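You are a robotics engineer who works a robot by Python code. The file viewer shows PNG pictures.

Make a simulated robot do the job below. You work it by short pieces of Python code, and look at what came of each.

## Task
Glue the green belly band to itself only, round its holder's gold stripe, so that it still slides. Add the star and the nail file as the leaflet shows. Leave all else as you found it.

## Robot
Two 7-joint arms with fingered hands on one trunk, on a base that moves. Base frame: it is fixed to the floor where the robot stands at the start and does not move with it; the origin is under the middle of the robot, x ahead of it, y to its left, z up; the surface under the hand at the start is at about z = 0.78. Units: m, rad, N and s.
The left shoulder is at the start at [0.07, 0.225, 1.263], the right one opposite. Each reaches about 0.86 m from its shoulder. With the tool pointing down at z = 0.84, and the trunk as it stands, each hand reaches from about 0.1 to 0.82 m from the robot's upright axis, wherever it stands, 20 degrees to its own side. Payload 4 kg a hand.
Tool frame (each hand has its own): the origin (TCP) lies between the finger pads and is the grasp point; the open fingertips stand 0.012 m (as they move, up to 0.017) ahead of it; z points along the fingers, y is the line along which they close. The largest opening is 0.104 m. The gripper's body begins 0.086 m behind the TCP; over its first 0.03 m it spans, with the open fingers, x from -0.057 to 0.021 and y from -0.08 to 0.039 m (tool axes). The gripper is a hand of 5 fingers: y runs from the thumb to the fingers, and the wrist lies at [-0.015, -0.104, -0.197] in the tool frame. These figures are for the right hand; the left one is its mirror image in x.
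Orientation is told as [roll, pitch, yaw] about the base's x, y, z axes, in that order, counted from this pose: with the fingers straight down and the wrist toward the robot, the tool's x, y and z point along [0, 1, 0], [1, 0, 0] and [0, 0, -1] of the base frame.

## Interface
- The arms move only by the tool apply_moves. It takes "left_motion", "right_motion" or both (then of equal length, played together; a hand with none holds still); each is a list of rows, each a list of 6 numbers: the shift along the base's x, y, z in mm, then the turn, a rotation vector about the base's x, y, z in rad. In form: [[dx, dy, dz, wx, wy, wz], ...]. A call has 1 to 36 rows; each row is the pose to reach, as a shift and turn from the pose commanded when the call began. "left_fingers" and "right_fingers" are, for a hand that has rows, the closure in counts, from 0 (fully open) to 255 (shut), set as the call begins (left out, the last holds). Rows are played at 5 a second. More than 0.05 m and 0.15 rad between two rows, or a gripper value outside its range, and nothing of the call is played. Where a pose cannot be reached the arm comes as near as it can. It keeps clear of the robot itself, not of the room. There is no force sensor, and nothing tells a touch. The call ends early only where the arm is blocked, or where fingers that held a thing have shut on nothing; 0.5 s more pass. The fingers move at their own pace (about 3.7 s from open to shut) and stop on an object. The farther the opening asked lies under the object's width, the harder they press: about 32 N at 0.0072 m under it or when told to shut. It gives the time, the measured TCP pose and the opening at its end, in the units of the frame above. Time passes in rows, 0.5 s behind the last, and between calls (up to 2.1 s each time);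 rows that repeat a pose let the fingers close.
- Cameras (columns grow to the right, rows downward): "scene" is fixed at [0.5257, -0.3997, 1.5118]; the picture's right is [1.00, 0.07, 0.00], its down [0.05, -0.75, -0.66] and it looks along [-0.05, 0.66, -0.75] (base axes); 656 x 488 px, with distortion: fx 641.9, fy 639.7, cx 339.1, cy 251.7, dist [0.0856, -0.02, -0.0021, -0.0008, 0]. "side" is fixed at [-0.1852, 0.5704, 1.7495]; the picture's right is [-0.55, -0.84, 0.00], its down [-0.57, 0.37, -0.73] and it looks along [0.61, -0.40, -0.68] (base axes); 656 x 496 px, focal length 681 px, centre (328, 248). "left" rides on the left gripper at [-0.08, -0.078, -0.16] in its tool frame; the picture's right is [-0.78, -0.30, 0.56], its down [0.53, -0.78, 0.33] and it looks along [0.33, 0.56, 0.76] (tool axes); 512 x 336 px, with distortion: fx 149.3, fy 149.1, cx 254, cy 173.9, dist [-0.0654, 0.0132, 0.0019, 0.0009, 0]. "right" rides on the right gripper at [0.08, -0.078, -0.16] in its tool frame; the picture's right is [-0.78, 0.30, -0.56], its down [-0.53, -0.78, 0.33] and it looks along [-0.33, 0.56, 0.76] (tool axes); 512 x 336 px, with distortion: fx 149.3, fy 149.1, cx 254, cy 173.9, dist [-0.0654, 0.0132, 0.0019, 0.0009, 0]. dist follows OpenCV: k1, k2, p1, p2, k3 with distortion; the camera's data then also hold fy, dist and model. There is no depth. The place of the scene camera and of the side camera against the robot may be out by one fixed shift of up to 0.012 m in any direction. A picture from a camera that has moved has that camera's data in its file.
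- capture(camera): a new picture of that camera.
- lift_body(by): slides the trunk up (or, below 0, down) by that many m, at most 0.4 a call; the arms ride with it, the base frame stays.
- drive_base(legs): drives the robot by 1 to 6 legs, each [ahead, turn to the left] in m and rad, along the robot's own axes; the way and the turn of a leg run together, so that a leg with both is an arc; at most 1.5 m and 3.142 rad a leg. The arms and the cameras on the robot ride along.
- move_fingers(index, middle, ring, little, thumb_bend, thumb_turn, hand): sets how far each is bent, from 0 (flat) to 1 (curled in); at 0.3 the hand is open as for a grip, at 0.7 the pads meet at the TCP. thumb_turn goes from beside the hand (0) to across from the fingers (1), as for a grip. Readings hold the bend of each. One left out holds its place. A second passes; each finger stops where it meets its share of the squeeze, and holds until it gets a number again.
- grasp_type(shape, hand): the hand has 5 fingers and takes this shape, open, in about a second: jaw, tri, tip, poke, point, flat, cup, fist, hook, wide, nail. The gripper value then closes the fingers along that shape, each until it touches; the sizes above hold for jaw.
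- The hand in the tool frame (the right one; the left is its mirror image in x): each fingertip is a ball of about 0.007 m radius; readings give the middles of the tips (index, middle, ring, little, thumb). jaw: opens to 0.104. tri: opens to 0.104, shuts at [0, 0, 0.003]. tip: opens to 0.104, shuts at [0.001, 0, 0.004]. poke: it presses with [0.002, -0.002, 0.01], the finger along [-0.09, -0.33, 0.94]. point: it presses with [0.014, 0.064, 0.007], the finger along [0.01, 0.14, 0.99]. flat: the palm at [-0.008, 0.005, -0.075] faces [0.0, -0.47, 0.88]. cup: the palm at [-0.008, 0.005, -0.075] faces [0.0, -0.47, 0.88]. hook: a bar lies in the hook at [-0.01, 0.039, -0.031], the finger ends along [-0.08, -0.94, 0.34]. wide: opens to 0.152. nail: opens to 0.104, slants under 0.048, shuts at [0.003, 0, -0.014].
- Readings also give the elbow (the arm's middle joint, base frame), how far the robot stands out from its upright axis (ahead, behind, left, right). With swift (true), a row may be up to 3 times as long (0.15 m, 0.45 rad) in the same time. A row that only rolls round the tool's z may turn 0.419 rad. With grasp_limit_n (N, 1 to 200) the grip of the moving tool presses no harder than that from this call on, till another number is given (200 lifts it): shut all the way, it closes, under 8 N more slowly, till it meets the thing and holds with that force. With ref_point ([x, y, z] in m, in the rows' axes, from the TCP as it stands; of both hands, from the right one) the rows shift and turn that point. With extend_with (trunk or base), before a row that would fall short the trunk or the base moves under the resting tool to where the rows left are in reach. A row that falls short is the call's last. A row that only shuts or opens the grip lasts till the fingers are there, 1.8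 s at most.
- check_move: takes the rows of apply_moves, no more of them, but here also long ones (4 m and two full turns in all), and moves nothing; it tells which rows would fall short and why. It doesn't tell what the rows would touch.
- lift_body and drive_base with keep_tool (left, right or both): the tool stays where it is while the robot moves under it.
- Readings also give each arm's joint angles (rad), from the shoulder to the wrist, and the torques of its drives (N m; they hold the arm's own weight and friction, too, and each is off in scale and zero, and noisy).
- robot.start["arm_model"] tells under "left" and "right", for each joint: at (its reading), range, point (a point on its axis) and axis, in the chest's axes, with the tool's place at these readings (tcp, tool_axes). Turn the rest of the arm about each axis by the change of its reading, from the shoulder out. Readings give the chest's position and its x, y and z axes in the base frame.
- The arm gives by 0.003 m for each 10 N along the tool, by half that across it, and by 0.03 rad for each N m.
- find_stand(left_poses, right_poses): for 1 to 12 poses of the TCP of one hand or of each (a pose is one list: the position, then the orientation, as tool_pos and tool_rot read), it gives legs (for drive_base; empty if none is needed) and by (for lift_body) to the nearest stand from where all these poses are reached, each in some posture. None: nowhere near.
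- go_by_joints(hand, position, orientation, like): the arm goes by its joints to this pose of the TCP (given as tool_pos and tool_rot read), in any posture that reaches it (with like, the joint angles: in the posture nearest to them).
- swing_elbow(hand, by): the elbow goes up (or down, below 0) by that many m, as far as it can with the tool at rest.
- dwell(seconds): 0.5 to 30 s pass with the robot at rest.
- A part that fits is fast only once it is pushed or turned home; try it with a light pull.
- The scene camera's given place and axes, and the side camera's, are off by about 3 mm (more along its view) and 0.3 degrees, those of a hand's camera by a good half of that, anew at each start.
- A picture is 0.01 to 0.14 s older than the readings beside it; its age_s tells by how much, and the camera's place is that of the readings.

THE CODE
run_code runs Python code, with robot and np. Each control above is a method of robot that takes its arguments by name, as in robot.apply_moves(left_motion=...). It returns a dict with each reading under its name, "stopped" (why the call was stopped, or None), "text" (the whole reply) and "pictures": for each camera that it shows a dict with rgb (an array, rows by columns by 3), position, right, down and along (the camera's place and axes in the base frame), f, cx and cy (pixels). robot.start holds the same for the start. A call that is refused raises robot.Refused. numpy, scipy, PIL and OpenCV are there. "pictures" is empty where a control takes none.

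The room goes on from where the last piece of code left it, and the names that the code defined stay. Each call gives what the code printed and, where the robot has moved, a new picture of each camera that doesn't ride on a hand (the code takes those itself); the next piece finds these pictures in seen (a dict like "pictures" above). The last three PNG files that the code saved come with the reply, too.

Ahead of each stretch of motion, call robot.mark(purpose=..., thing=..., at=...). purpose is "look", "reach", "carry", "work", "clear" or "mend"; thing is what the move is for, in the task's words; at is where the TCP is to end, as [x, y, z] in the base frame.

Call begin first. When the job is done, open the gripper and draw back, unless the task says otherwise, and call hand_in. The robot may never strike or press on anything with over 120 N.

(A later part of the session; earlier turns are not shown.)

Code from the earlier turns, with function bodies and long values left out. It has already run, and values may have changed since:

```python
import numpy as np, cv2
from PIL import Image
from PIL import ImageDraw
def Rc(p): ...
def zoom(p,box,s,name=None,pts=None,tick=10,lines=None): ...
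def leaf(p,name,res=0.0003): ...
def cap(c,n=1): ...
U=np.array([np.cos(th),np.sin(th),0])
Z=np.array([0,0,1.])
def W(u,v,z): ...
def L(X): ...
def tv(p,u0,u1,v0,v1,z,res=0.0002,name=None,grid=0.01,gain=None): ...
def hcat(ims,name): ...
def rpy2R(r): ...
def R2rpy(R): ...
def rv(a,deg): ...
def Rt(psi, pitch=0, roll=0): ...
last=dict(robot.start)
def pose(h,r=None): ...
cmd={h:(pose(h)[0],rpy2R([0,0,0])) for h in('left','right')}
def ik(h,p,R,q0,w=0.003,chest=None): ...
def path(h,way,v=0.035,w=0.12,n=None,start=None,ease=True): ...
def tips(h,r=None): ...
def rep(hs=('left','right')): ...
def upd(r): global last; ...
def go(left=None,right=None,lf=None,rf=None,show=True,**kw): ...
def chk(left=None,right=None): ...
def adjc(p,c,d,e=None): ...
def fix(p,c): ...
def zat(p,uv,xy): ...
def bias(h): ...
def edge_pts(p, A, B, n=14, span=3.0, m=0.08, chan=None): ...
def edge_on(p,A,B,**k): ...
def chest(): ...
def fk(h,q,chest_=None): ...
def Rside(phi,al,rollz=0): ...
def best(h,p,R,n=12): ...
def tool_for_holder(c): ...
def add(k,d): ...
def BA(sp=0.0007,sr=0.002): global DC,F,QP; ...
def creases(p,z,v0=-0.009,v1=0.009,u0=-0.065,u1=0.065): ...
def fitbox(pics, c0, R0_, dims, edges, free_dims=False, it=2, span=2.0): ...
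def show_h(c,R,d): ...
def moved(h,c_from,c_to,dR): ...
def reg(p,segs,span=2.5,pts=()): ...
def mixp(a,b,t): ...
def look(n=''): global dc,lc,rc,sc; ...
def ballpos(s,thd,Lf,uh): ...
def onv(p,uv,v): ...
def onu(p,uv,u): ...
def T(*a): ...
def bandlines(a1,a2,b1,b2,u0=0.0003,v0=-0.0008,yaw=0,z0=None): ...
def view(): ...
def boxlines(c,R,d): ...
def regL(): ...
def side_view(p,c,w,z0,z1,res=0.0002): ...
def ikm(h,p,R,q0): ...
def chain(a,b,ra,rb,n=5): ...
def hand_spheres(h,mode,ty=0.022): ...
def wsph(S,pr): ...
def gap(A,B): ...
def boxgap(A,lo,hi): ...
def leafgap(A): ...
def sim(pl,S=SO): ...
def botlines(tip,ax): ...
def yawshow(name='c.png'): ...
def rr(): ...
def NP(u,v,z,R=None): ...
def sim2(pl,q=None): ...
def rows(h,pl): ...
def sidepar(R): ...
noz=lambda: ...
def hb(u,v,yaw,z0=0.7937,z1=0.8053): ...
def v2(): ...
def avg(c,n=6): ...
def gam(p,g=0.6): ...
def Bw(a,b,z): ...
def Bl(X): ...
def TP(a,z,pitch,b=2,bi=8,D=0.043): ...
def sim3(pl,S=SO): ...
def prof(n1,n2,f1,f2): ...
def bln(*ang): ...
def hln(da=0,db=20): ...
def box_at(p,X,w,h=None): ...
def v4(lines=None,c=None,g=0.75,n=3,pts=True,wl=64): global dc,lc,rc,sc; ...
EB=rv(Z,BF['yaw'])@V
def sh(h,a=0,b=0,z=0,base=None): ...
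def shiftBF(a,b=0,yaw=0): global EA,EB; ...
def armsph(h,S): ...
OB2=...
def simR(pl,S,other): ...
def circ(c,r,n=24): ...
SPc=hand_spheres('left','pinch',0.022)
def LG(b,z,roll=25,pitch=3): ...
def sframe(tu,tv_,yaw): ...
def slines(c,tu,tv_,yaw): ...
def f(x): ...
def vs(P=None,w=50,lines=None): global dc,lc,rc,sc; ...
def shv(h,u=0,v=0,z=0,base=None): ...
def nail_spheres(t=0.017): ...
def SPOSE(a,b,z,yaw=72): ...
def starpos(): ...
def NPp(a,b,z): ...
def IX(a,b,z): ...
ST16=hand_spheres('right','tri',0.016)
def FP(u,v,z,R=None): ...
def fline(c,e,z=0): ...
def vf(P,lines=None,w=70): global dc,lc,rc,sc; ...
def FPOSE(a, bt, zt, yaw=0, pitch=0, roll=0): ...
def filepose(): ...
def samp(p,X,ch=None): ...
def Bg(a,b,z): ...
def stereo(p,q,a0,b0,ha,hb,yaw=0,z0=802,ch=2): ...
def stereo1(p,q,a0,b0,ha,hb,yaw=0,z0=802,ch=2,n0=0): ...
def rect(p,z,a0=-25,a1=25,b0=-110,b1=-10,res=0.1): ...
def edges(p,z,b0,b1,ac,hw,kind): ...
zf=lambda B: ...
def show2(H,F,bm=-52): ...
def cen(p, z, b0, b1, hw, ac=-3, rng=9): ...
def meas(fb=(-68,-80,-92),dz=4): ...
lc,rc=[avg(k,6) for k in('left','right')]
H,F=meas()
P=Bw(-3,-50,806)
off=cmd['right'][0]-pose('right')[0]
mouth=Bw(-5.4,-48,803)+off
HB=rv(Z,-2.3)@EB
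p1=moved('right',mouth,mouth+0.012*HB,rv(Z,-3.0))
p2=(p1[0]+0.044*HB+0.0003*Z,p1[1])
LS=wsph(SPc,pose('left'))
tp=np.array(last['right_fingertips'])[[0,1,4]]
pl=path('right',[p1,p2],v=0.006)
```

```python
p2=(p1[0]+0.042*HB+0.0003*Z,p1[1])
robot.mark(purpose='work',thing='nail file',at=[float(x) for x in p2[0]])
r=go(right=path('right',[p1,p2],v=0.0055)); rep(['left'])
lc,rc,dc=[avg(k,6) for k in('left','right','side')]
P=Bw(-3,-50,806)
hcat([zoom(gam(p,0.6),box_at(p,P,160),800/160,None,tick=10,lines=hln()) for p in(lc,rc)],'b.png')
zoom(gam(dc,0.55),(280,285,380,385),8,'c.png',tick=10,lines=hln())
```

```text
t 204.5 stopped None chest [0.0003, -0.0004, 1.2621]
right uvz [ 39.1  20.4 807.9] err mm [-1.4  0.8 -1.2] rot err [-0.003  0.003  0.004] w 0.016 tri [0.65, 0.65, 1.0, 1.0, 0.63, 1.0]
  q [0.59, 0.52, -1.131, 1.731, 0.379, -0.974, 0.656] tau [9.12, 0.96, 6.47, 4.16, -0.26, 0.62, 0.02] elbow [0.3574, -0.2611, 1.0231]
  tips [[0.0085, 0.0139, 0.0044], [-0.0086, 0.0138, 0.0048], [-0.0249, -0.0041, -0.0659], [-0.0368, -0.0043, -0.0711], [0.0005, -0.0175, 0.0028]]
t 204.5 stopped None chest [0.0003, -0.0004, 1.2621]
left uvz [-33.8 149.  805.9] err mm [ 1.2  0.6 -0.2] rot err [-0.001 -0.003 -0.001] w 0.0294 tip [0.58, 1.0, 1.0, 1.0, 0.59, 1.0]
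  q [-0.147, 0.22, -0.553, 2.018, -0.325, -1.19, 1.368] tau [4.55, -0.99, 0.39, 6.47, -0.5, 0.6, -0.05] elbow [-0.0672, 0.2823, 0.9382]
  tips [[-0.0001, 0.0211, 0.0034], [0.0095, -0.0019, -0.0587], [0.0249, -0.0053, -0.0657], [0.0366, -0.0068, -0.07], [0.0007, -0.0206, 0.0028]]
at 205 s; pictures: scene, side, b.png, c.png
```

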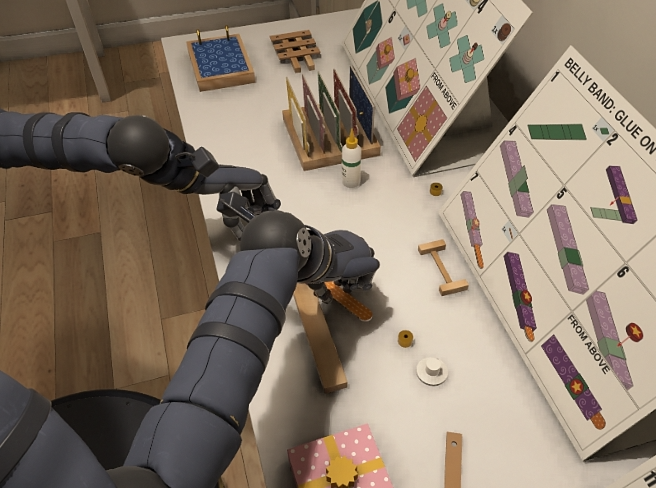

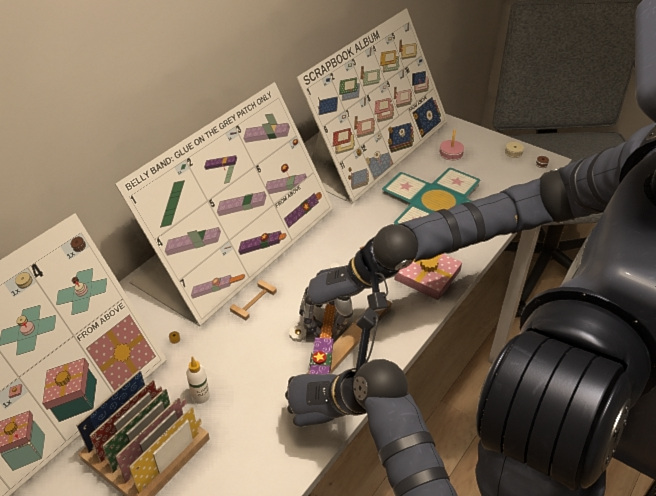

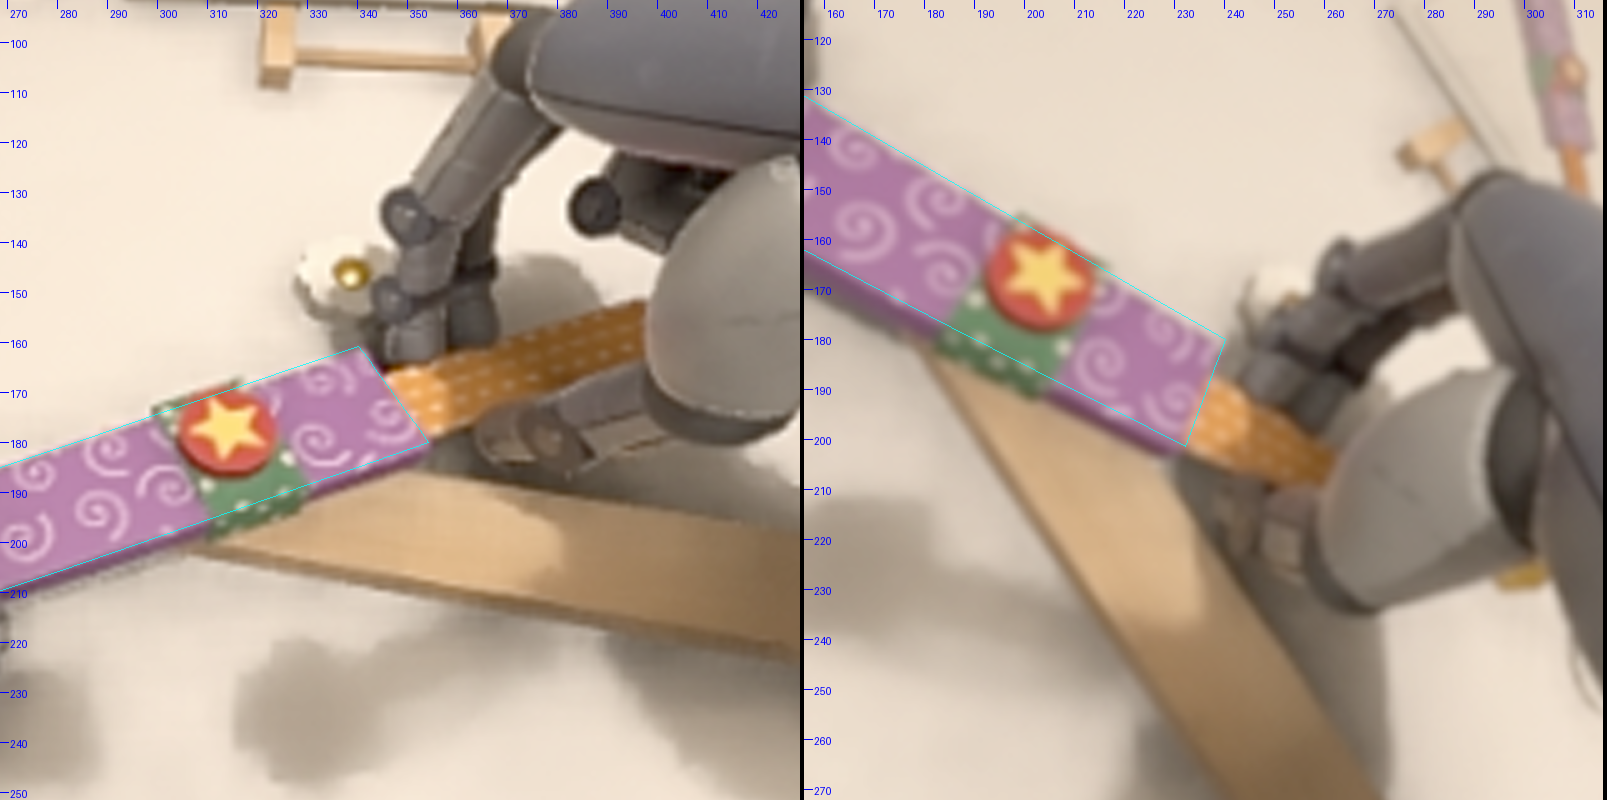

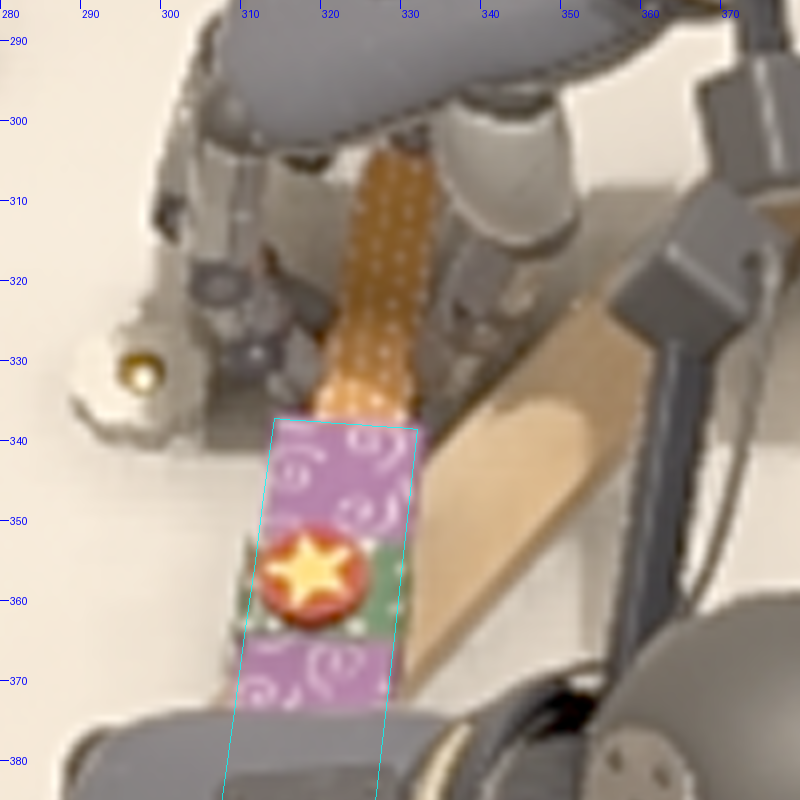

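```python
c0=cmd['right']
tg=sh('right',0,-83,9)
robot.mark(purpose='reach',thing='nail file',at=[float(x) for x in tg[0]])
pl=[c0]+path('right',[sh('right',0,-6,5),sh('right',0,-35,13),sh('right',0,-65,13),tg],v=0.014)
r=go(right=pl,rf=182); rep(['left'])
lc,rc,dc,sc=[avg(k,6) for k in('left','right','side','scene')]
H,F=meas(fb=(-68,-90,-112))
P=Bw(-3,-100,806); T_=list(tips('right')[[0,1,4]]); print([Bl(p) for p in T_])
hcat([zoom(gam(p,0.6),box_at(p,P,130),800/130,None,tick=10,lines=hln(),pts=T_) for p in(lc,rc)],'b.png')
def show3(z,b0=-170,b1=-30,cams=None,name='a.png',a0=-30,a1=30):
    ims=[]; s=800/(b1-b0)
    for p in cams or (lc,rc):
        im=Image.fromarray(rect(gam(p,0.6),z,a0=a0,a1=a1,b0=b0,b1=b1,res=1/s)); d=ImageDraw.Draw(im,'RGBA')
        for a in range(a0+10,a1,10): d.line([(0,(a1-a)*s),(800,(a1-a)*s)],fill=(0,0,255,50)); d.text((2,(a1-a)*s),str(a),fill=(0,0,255,255))
        for b in range(b0+10,b1,10): d.line([((b1-b)*s,0),((b1-b)*s,1000)],fill=(0,0,255,50)); d.text(((b1-b)*s+2,2),str(b),fill=(0,0,255,255))
        ims.append(im)
    hcat(ims,name)
show3(F[2][0])
```

```text
t 207.7 stopped None chest [0.0003, -0.0006, 1.2616]
right uvz [ 82.5 -51.2 816.6] err mm [-0.8  0.4 -1.5] rot err [-0.003  0.003  0.004] w 0.0293 tri [0.59, 0.59, 0.95, 0.96, 0.59, 1.0]
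  q [0.668, 0.654, -1.11, 1.655, 0.599, -0.848, 0.501] tau [10.24, 2.59, 7.44, 3.1, -0.03, 0.78, -0.03] elbow [0.3789, -0.2975, 1.0539]
  tips [[0.0086, 0.0222, 0.0041], [-0.009, 0.022, 0.0041], [-0.0243, -0.0071, -0.0546], [-0.0361, -0.0084, -0.0623], [0.0001, -0.0229, 0.0035]]
t 207.7 stopped None chest [0.0003, -0.0006, 1.2616]
left uvz [-33.9 148.9 805.9] err mm [ 1.1  0.5 -0.2] rot err [-0.001 -0.003 -0.001] w 0.0301 tip [0.59, 1.0, 1.0, 1.0, 0.59, 1.0]
  q [-0.147, 0.22, -0.553, 2.018, -0.325, -1.192, 1.368] tau [4.57, -0.86, 0.16, 6.9, -0.41, 0.58, -0.09] elbow [-0.0663, 0.2813, 0.938]
  tips [[-0.0001, 0.0211, 0.0034], [0.0095, -0.0019, -0.0587], [0.0249, -0.0053, -0.0657], [0.0366, -0.0068, -0.07], [0.0014, -0.0208, 0.0017]]
holder [[808.04, 0.04], [808.2, 0.09], [808.02, 0.09], [807.65, 0.04]]
file [(801.27, 0.02, 0.973), (808.59, 0.15, 0.973), (807.76, 0.18, 0.976)]
L holder a [-5.75, -5.05, -3.3, -1.75] file a [-8.65, -6.75, -2.6]
R holder a [-5.75, -5.15, -3.1, -1.85] file a [-8.85, 3.65, 4.95]
[array([  19.8504, -146.6459,  813.2811]), array([  18.9462, -164.2177,  812.8187]), array([ -25.554 , -153.3168,  812.5324])]
at 208 s; pictures: scene, side, b.png, a.png
```

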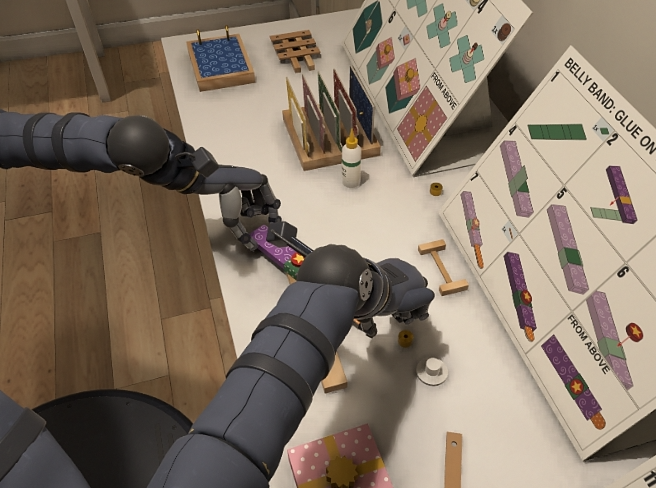

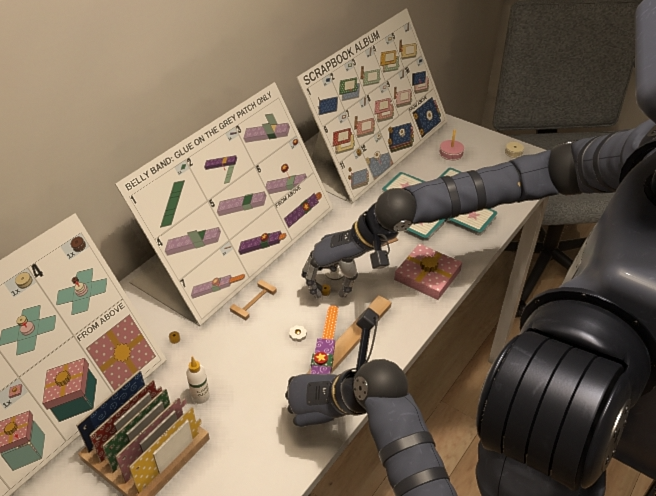

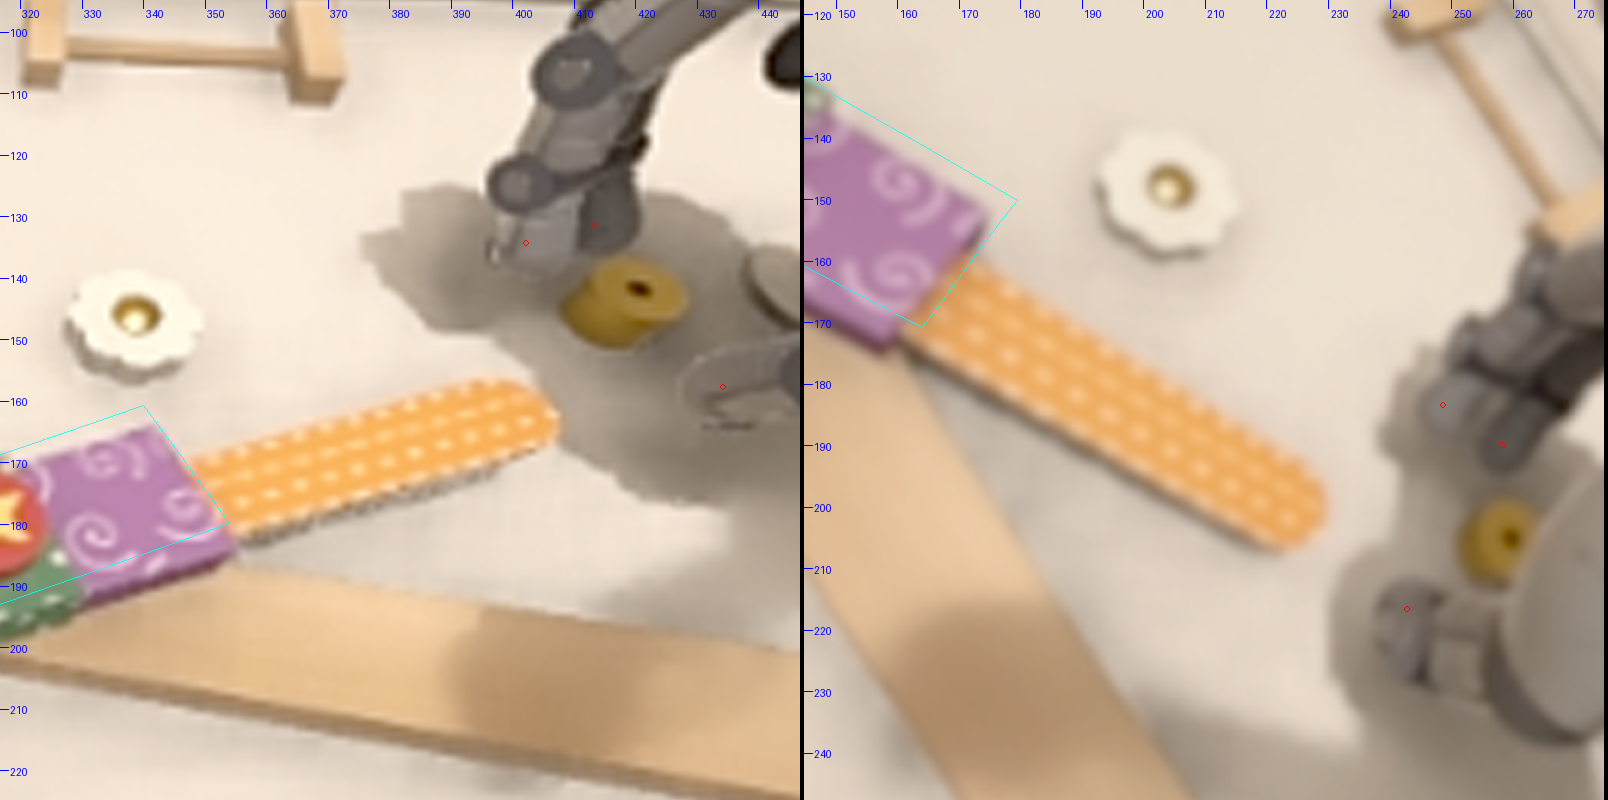

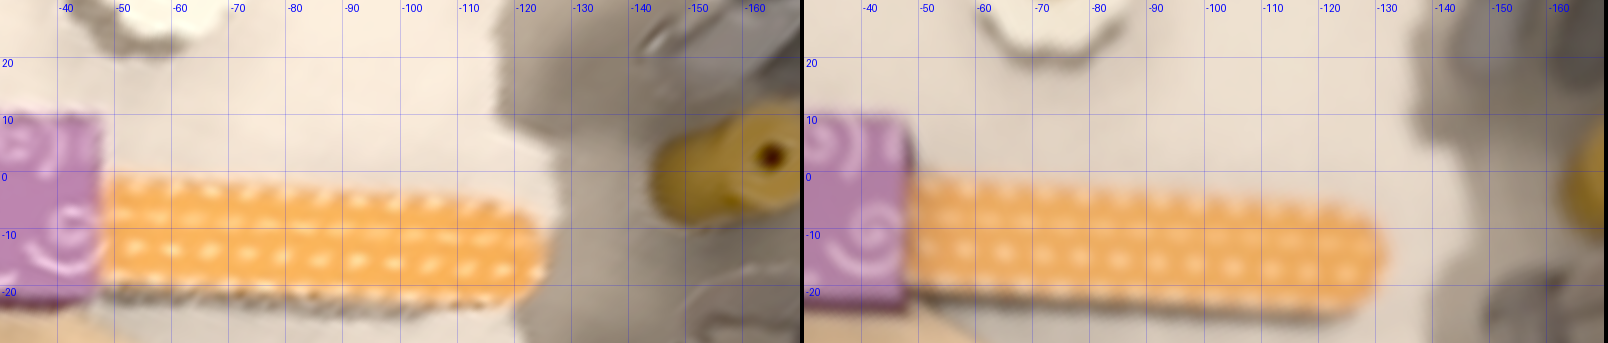

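```python
Fz=[(b,stereo1(lc,rc,-7.5+(b+60)*0.03,b,6,6,0,801.3+(b+68)*0.06,2,0)) for b in(-60,-72,-84,-96,-108,-120)]
print(Fz)
print(stereo1(lc,rc,-10,-128,12,9,0,798,2,0))
show3(798,b0=-190,b1=-30)
P=Bw(-3,20,806)
hcat([zoom(gam(p,0.6),box_at(p,P,150),800/150,None,tick=10) for p in(lc,rc)],'b.png')
hcat([zoom(gam(p,0.6),box_at(p,Bw(-5,-48,803),40),800/40,None,tick=10) for p in(rc,)]+[zoom(gam(sc,0.6),box_at(sc,Bw(0,40,803),90),800/90,None,tick=10)],'c.png')
```

```text
[(-60, (801.72, 0.01, 0.913)), (-72, (801.19, 0.02, 0.953)), (-84, (800.53, -0.02, 0.92)), (-96, (799.97, -0.05, 0.932)), (-108, (799.6, -0.05, 0.941)), (-120, (798.78, 0.04, 0.923))]
(797.8, 0.1, 0.731)
at 208 s; pictures: a.png, b.png, c.png
```

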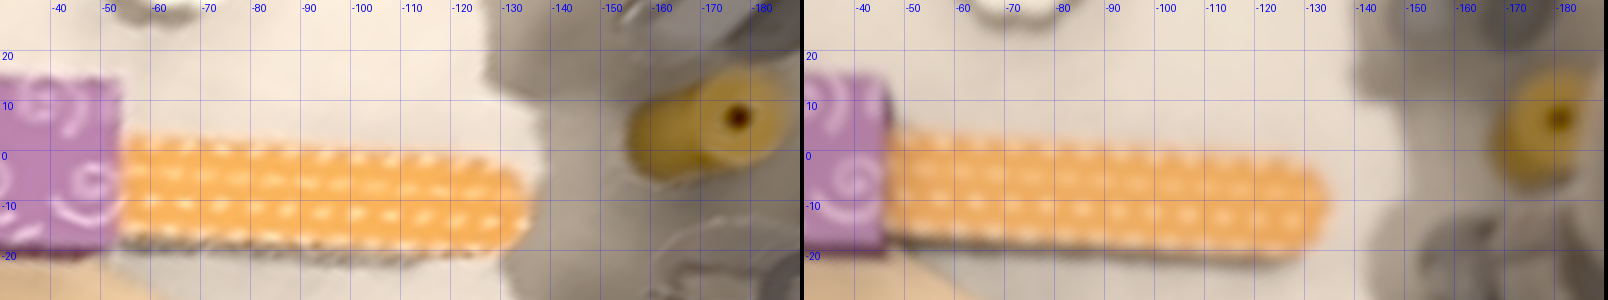

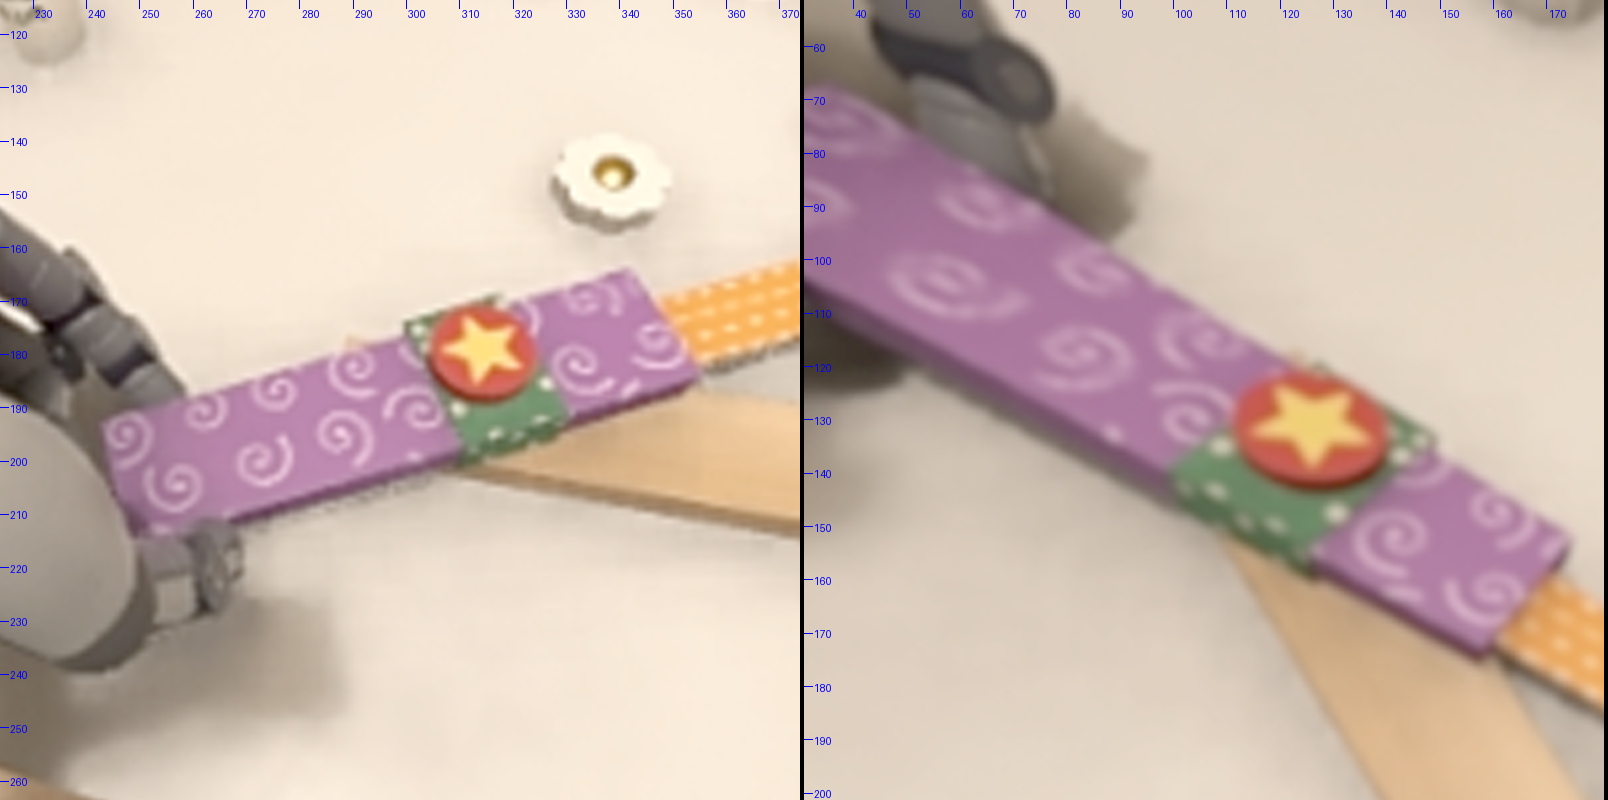

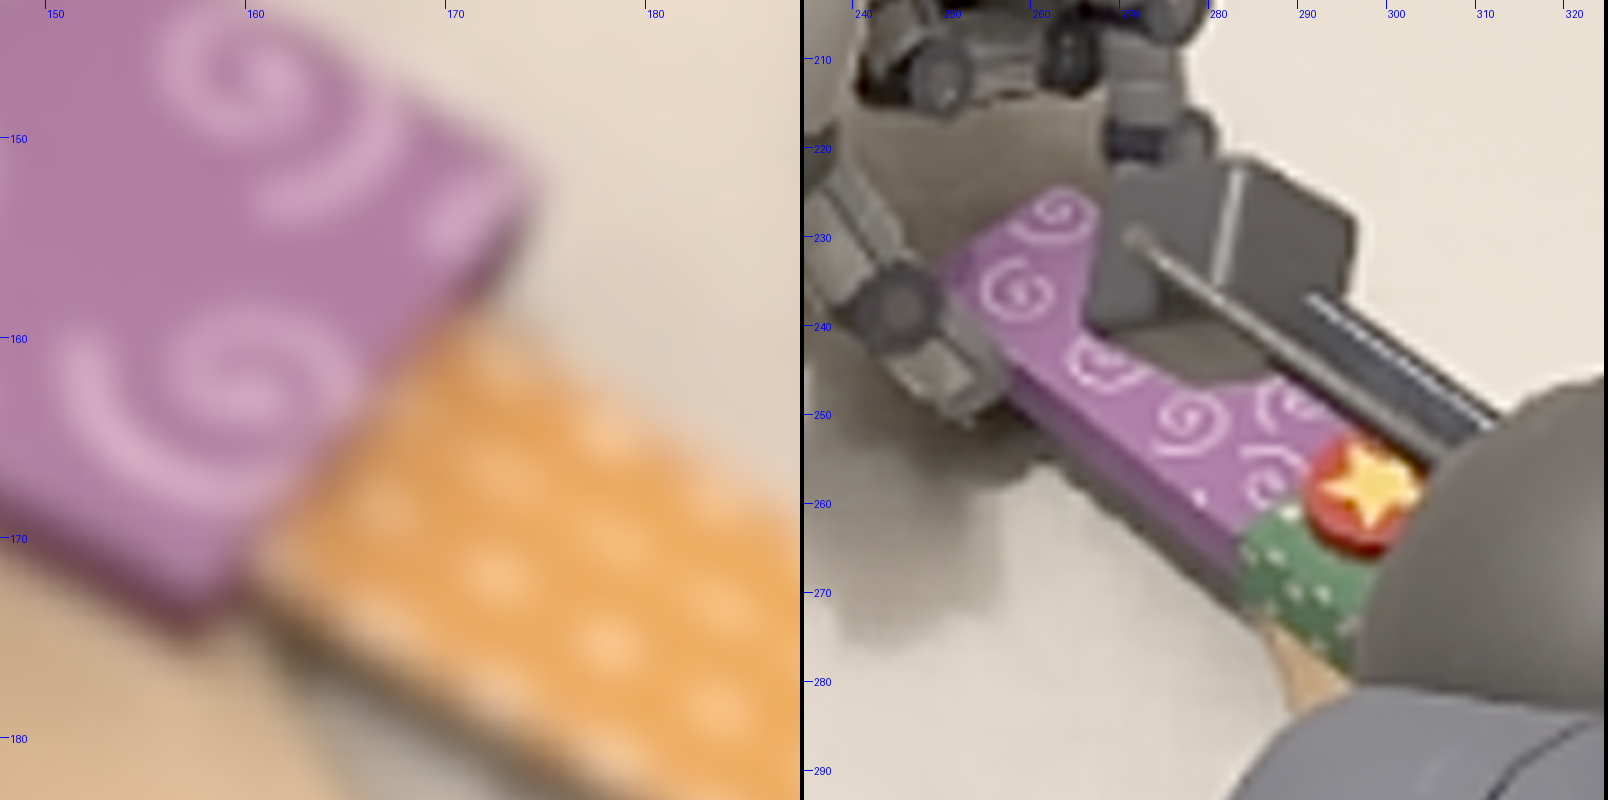

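```python
off=np.array([0,0,0.0015])+0.0012*U
Rr=cmd['right'][1]
w1=(Bw(-6.8,-147,801.5)+off,Rr); w2=(Bw(-6.5,-140,801.5)+off,Rr); w3=(Bw(-5.3,-115,803.8)+off,Rr); w4=(Bw(-3.2,-73.5,804.6)+off,Rr)
robot.mark(purpose='work',thing='nail file',at=[float(x) for x in w4[0]])
pl=path('right',[w1,w2,w3,w4],v=0.0055); print(len(pl))
r=go(right=pl,rf=243,grasp_limit_n=10); rep(['left'])
lc,rc,dc=[avg(k,6) for k in('left','right','side')]
P=Bw(-3,-60,806); T_=list(tips('right')[[0,1,4]]); print([Bl(p) for p in T_])
hcat([zoom(gam(p,0.55),box_at(p,P,90),800/90,None,tick=10,lines=hln(),pts=T_) for p in(lc,rc)],'b.png')
show3(802.3,b0=-100,b1=0)
```

```text
20
t 212.0 stopped None chest [0.0003, -0.0006, 1.2617]
right uvz [ 40.7  18.9 805.2] err mm [-1.   0.9 -0.9] rot err [-0.003  0.003  0.004] w 0.0044 tri [0.67, 0.68, 0.95, 0.96, 0.68, 1.0]
  q [0.583, 0.52, -1.122, 1.723, 0.38, -0.967, 0.644] tau [9.57, 0.06, 6.06, 4.2, 0.03, 0.74, 0.05] elbow [0.3612, -0.2598, 1.0208]
  tips [[0.0074, 0.0106, 0.0045], [-0.0094, 0.0108, 0.0041], [-0.0243, -0.0071, -0.0546], [-0.0361, -0.0084, -0.0623], [-0.0003, -0.0109, 0.0021]]
t 212.0 stopped None chest [0.0003, -0.0006, 1.2617]
left uvz [-34.1 149.3 806.3] err mm [0.9 0.9 0.2] rot err [-0.001 -0.003 -0.001] w 0.0291 tip [0.59, 1.0, 1.0, 1.0, 0.6, 1.0]
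  q [-0.148, 0.22, -0.553, 2.019, -0.325, -1.192, 1.368] tau [4.26, -0.26, 0.16, 6.69, -0.35, 0.81, -0.05] elbow [-0.0673, 0.2807, 0.9398]
  tips [[0.0002, 0.0227, 0.0036], [0.0095, -0.0019, -0.0587], [0.0249, -0.0053, -0.0657], [0.0366, -0.0068, -0.07], [0.0011, -0.021, 0.003]]
[array([  8.4854, -65.7601, 801.1602]), array([  8.0024, -82.5591, 801.1283]), array([-13.3607, -72.6367, 802.8211])]
at 212 s; pictures: scene, side, b.png, a.png
```

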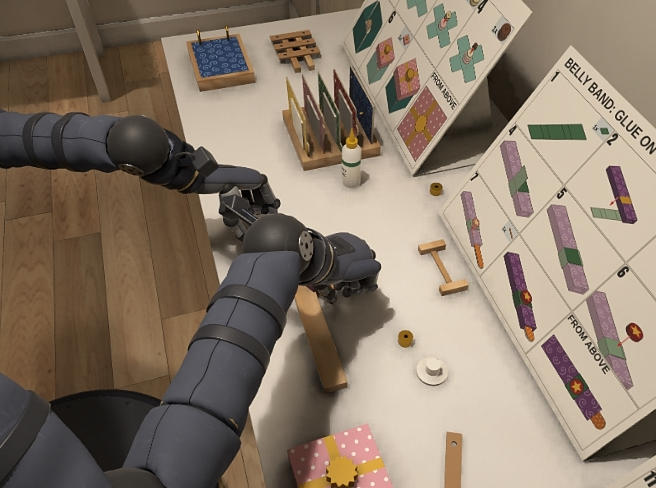

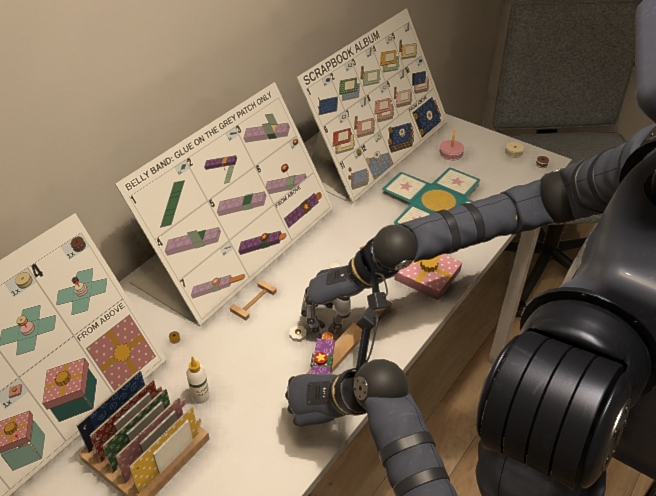

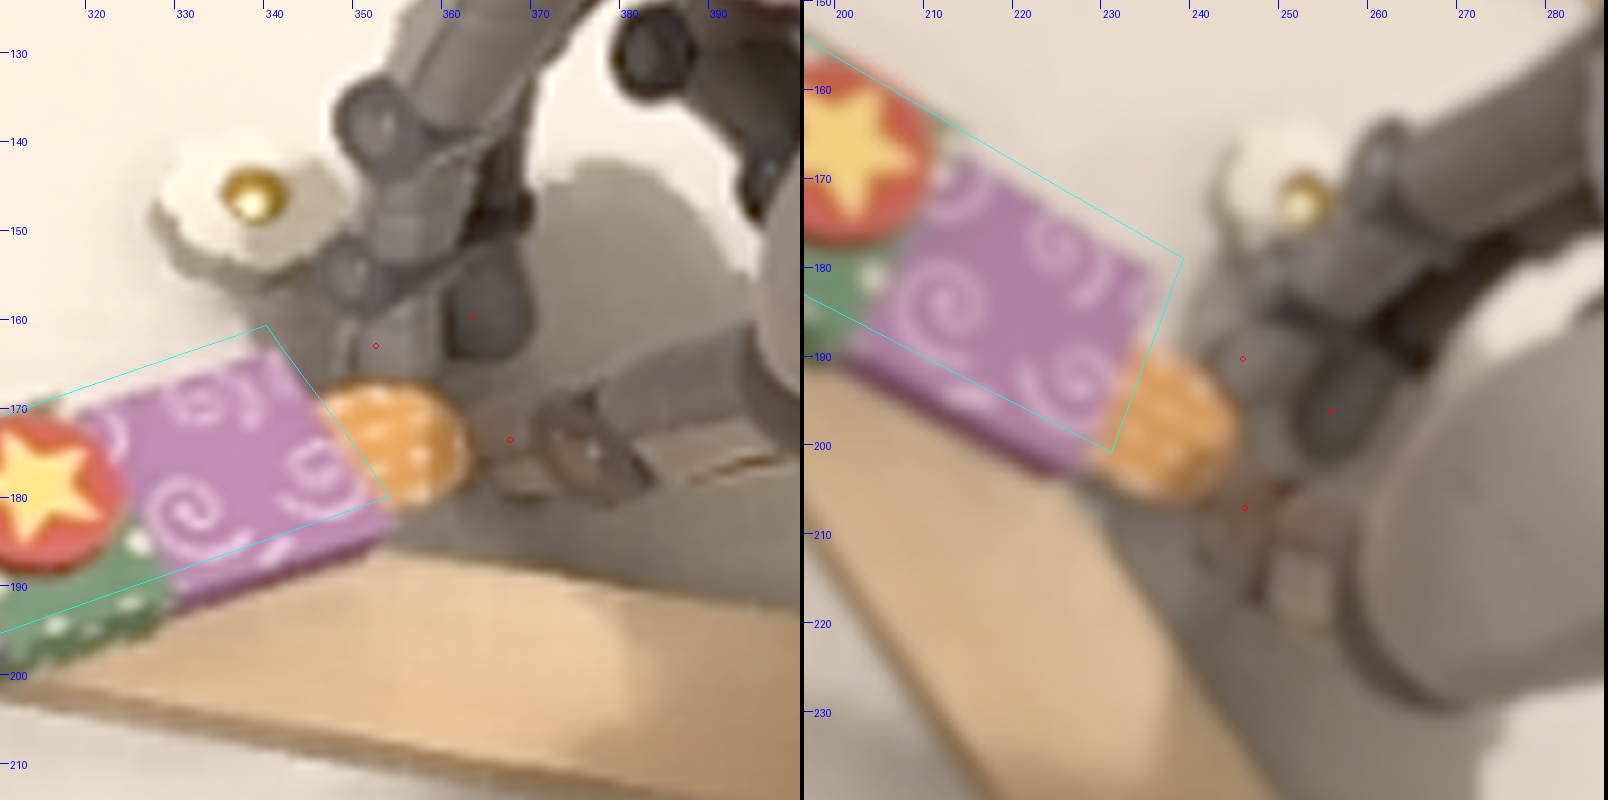

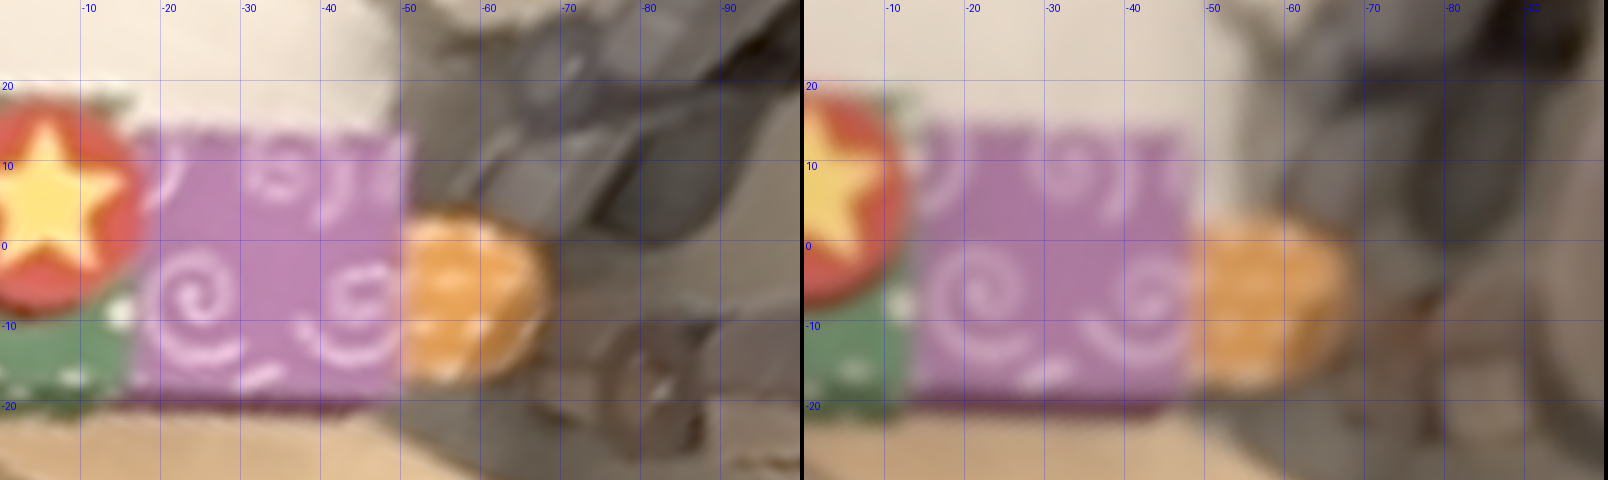

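```python
sc=avg('scene',12)
zoom(gam(sc,0.8),(525,320,625,445),8,'a.png',tick=5)
zoom(gam(sc,0.8),(435,40,656,465),3.2,'b.png',tick=20)
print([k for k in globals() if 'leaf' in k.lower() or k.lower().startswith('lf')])
```

```text
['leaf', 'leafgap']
at 212 s; pictures: a.png, b.png
```

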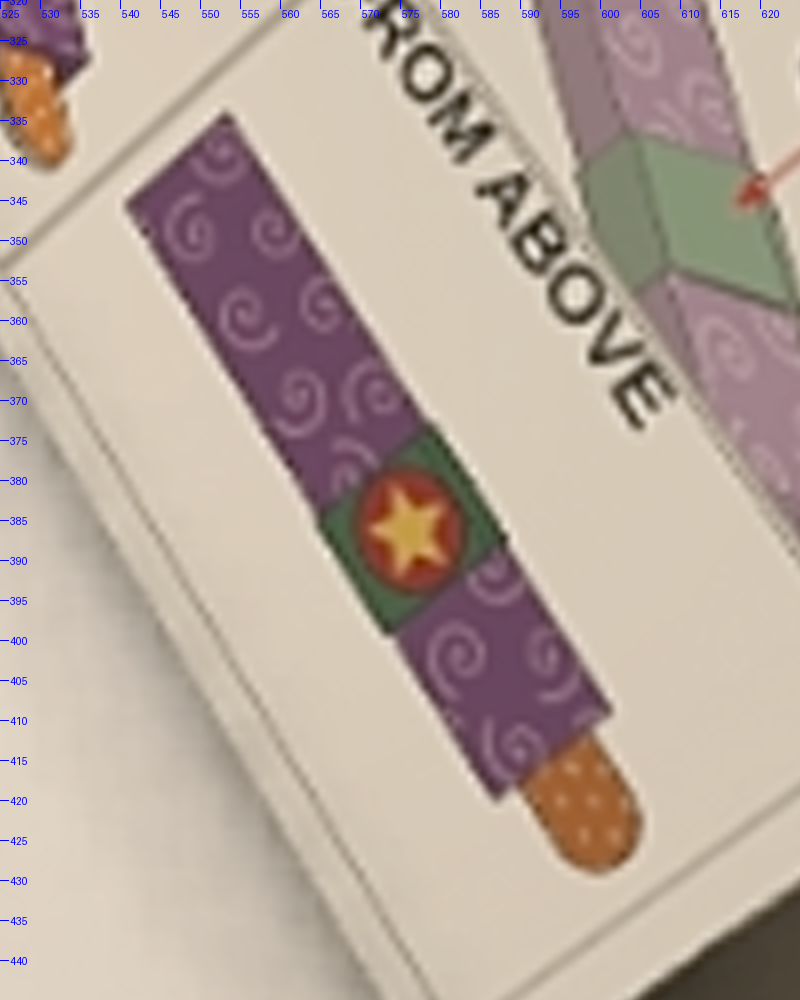

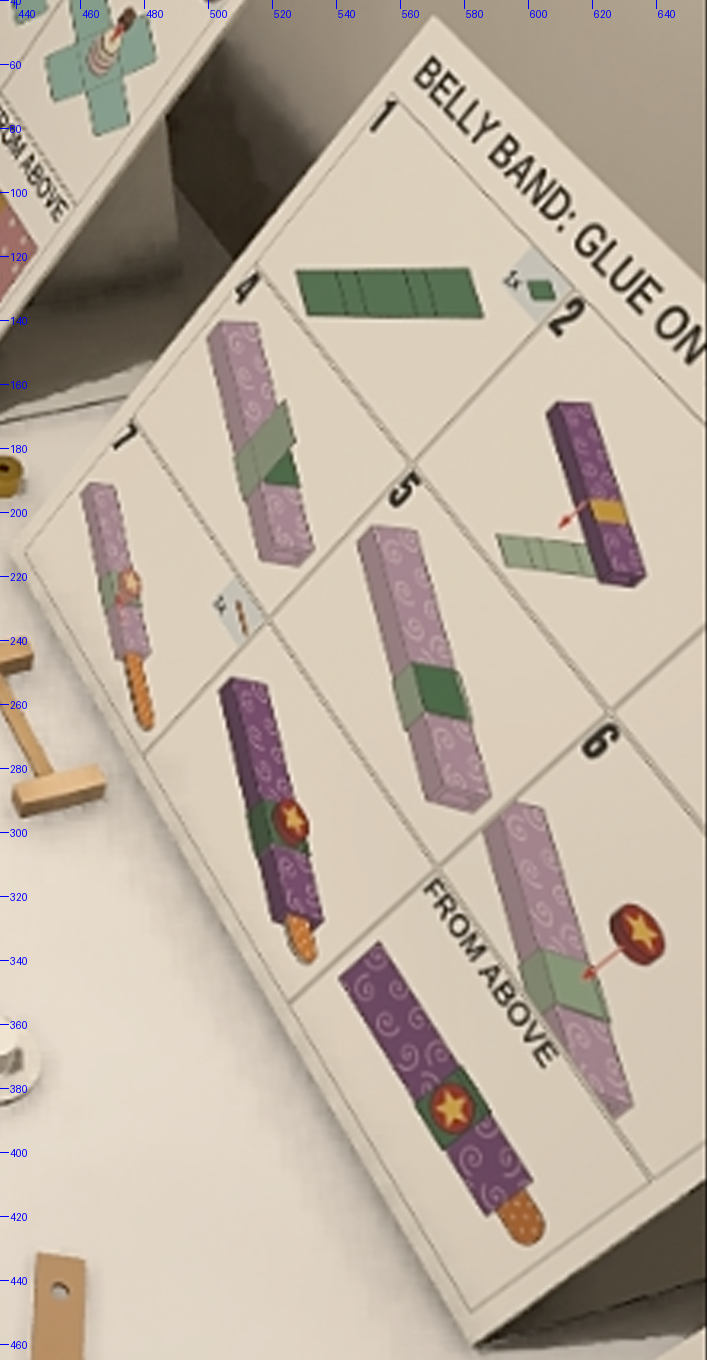

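```python
lcH,rcH=lc,rc
r=go(right=path('right',[sh('right',0.1,2.5,0)],n=3)); rep(['left'])
lc,rc,dc=[avg(k,6) for k in('left','right','side')]
show3(802.3,b0=-100,b1=0)
hcat([zoom(gam(p,0.55),(290,150,380,215),9,None,tick=10) for p in(lcH,lc)],'b.png')
hcat([zoom(gam(p,0.55),(175,150,265,215),9,None,tick=10) for p in(rcH,rc)],'c.png')
```

```text
t 213.1 stopped None chest [0.0004, -0.0006, 1.2617]
right uvz [ 40.3  20.1 805. ] err mm [-0.1 -0.1 -1.1] rot err [-0.003  0.003  0.004] w 0.0047 tri [0.69, 0.71, 0.96, 0.98, 0.74, 1.0]
  q [0.581, 0.515, -1.122, 1.724, 0.375, -0.972, 0.648] tau [8.78, -0.27, 5.43, 4.64, 0.27, 0.96, 0.13] elbow [0.3589, -0.2591, 1.0208]
  tips [[0.008, 0.0089, 0.0034], [-0.0091, 0.0066, 0.002], [-0.0249, -0.0068, -0.0569], [-0.0364, -0.0078, -0.0633], [-0.0019, -0.0063, 0.0006]]
t 213.1 stopped None chest [0.0004, -0.0006, 1.2617]
left uvz [-34.9 148.9 805. ] err mm [ 0.1  0.5 -1.1] rot err [-0.001 -0.002 -0.001] w 0.029 tip [0.58, 1.0, 1.0, 1.0, 0.6, 1.0]
  q [-0.148, 0.222, -0.553, 2.021, -0.325, -1.192, 1.368] tau [4.58, -1.12, -0.4, 7.06, -0.16, 1.04, 0.0] elbow [-0.07, 0.2849, 0.9383]
  tips [[0.0002, 0.0227, 0.0036], [0.0095, -0.0019, -0.0587], [0.0249, -0.0053, -0.0657], [0.0366, -0.0068, -0.07], [0.0011, -0.021, 0.003]]
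at 213 s; pictures: scene, side, a.png, b.png, c.png
```

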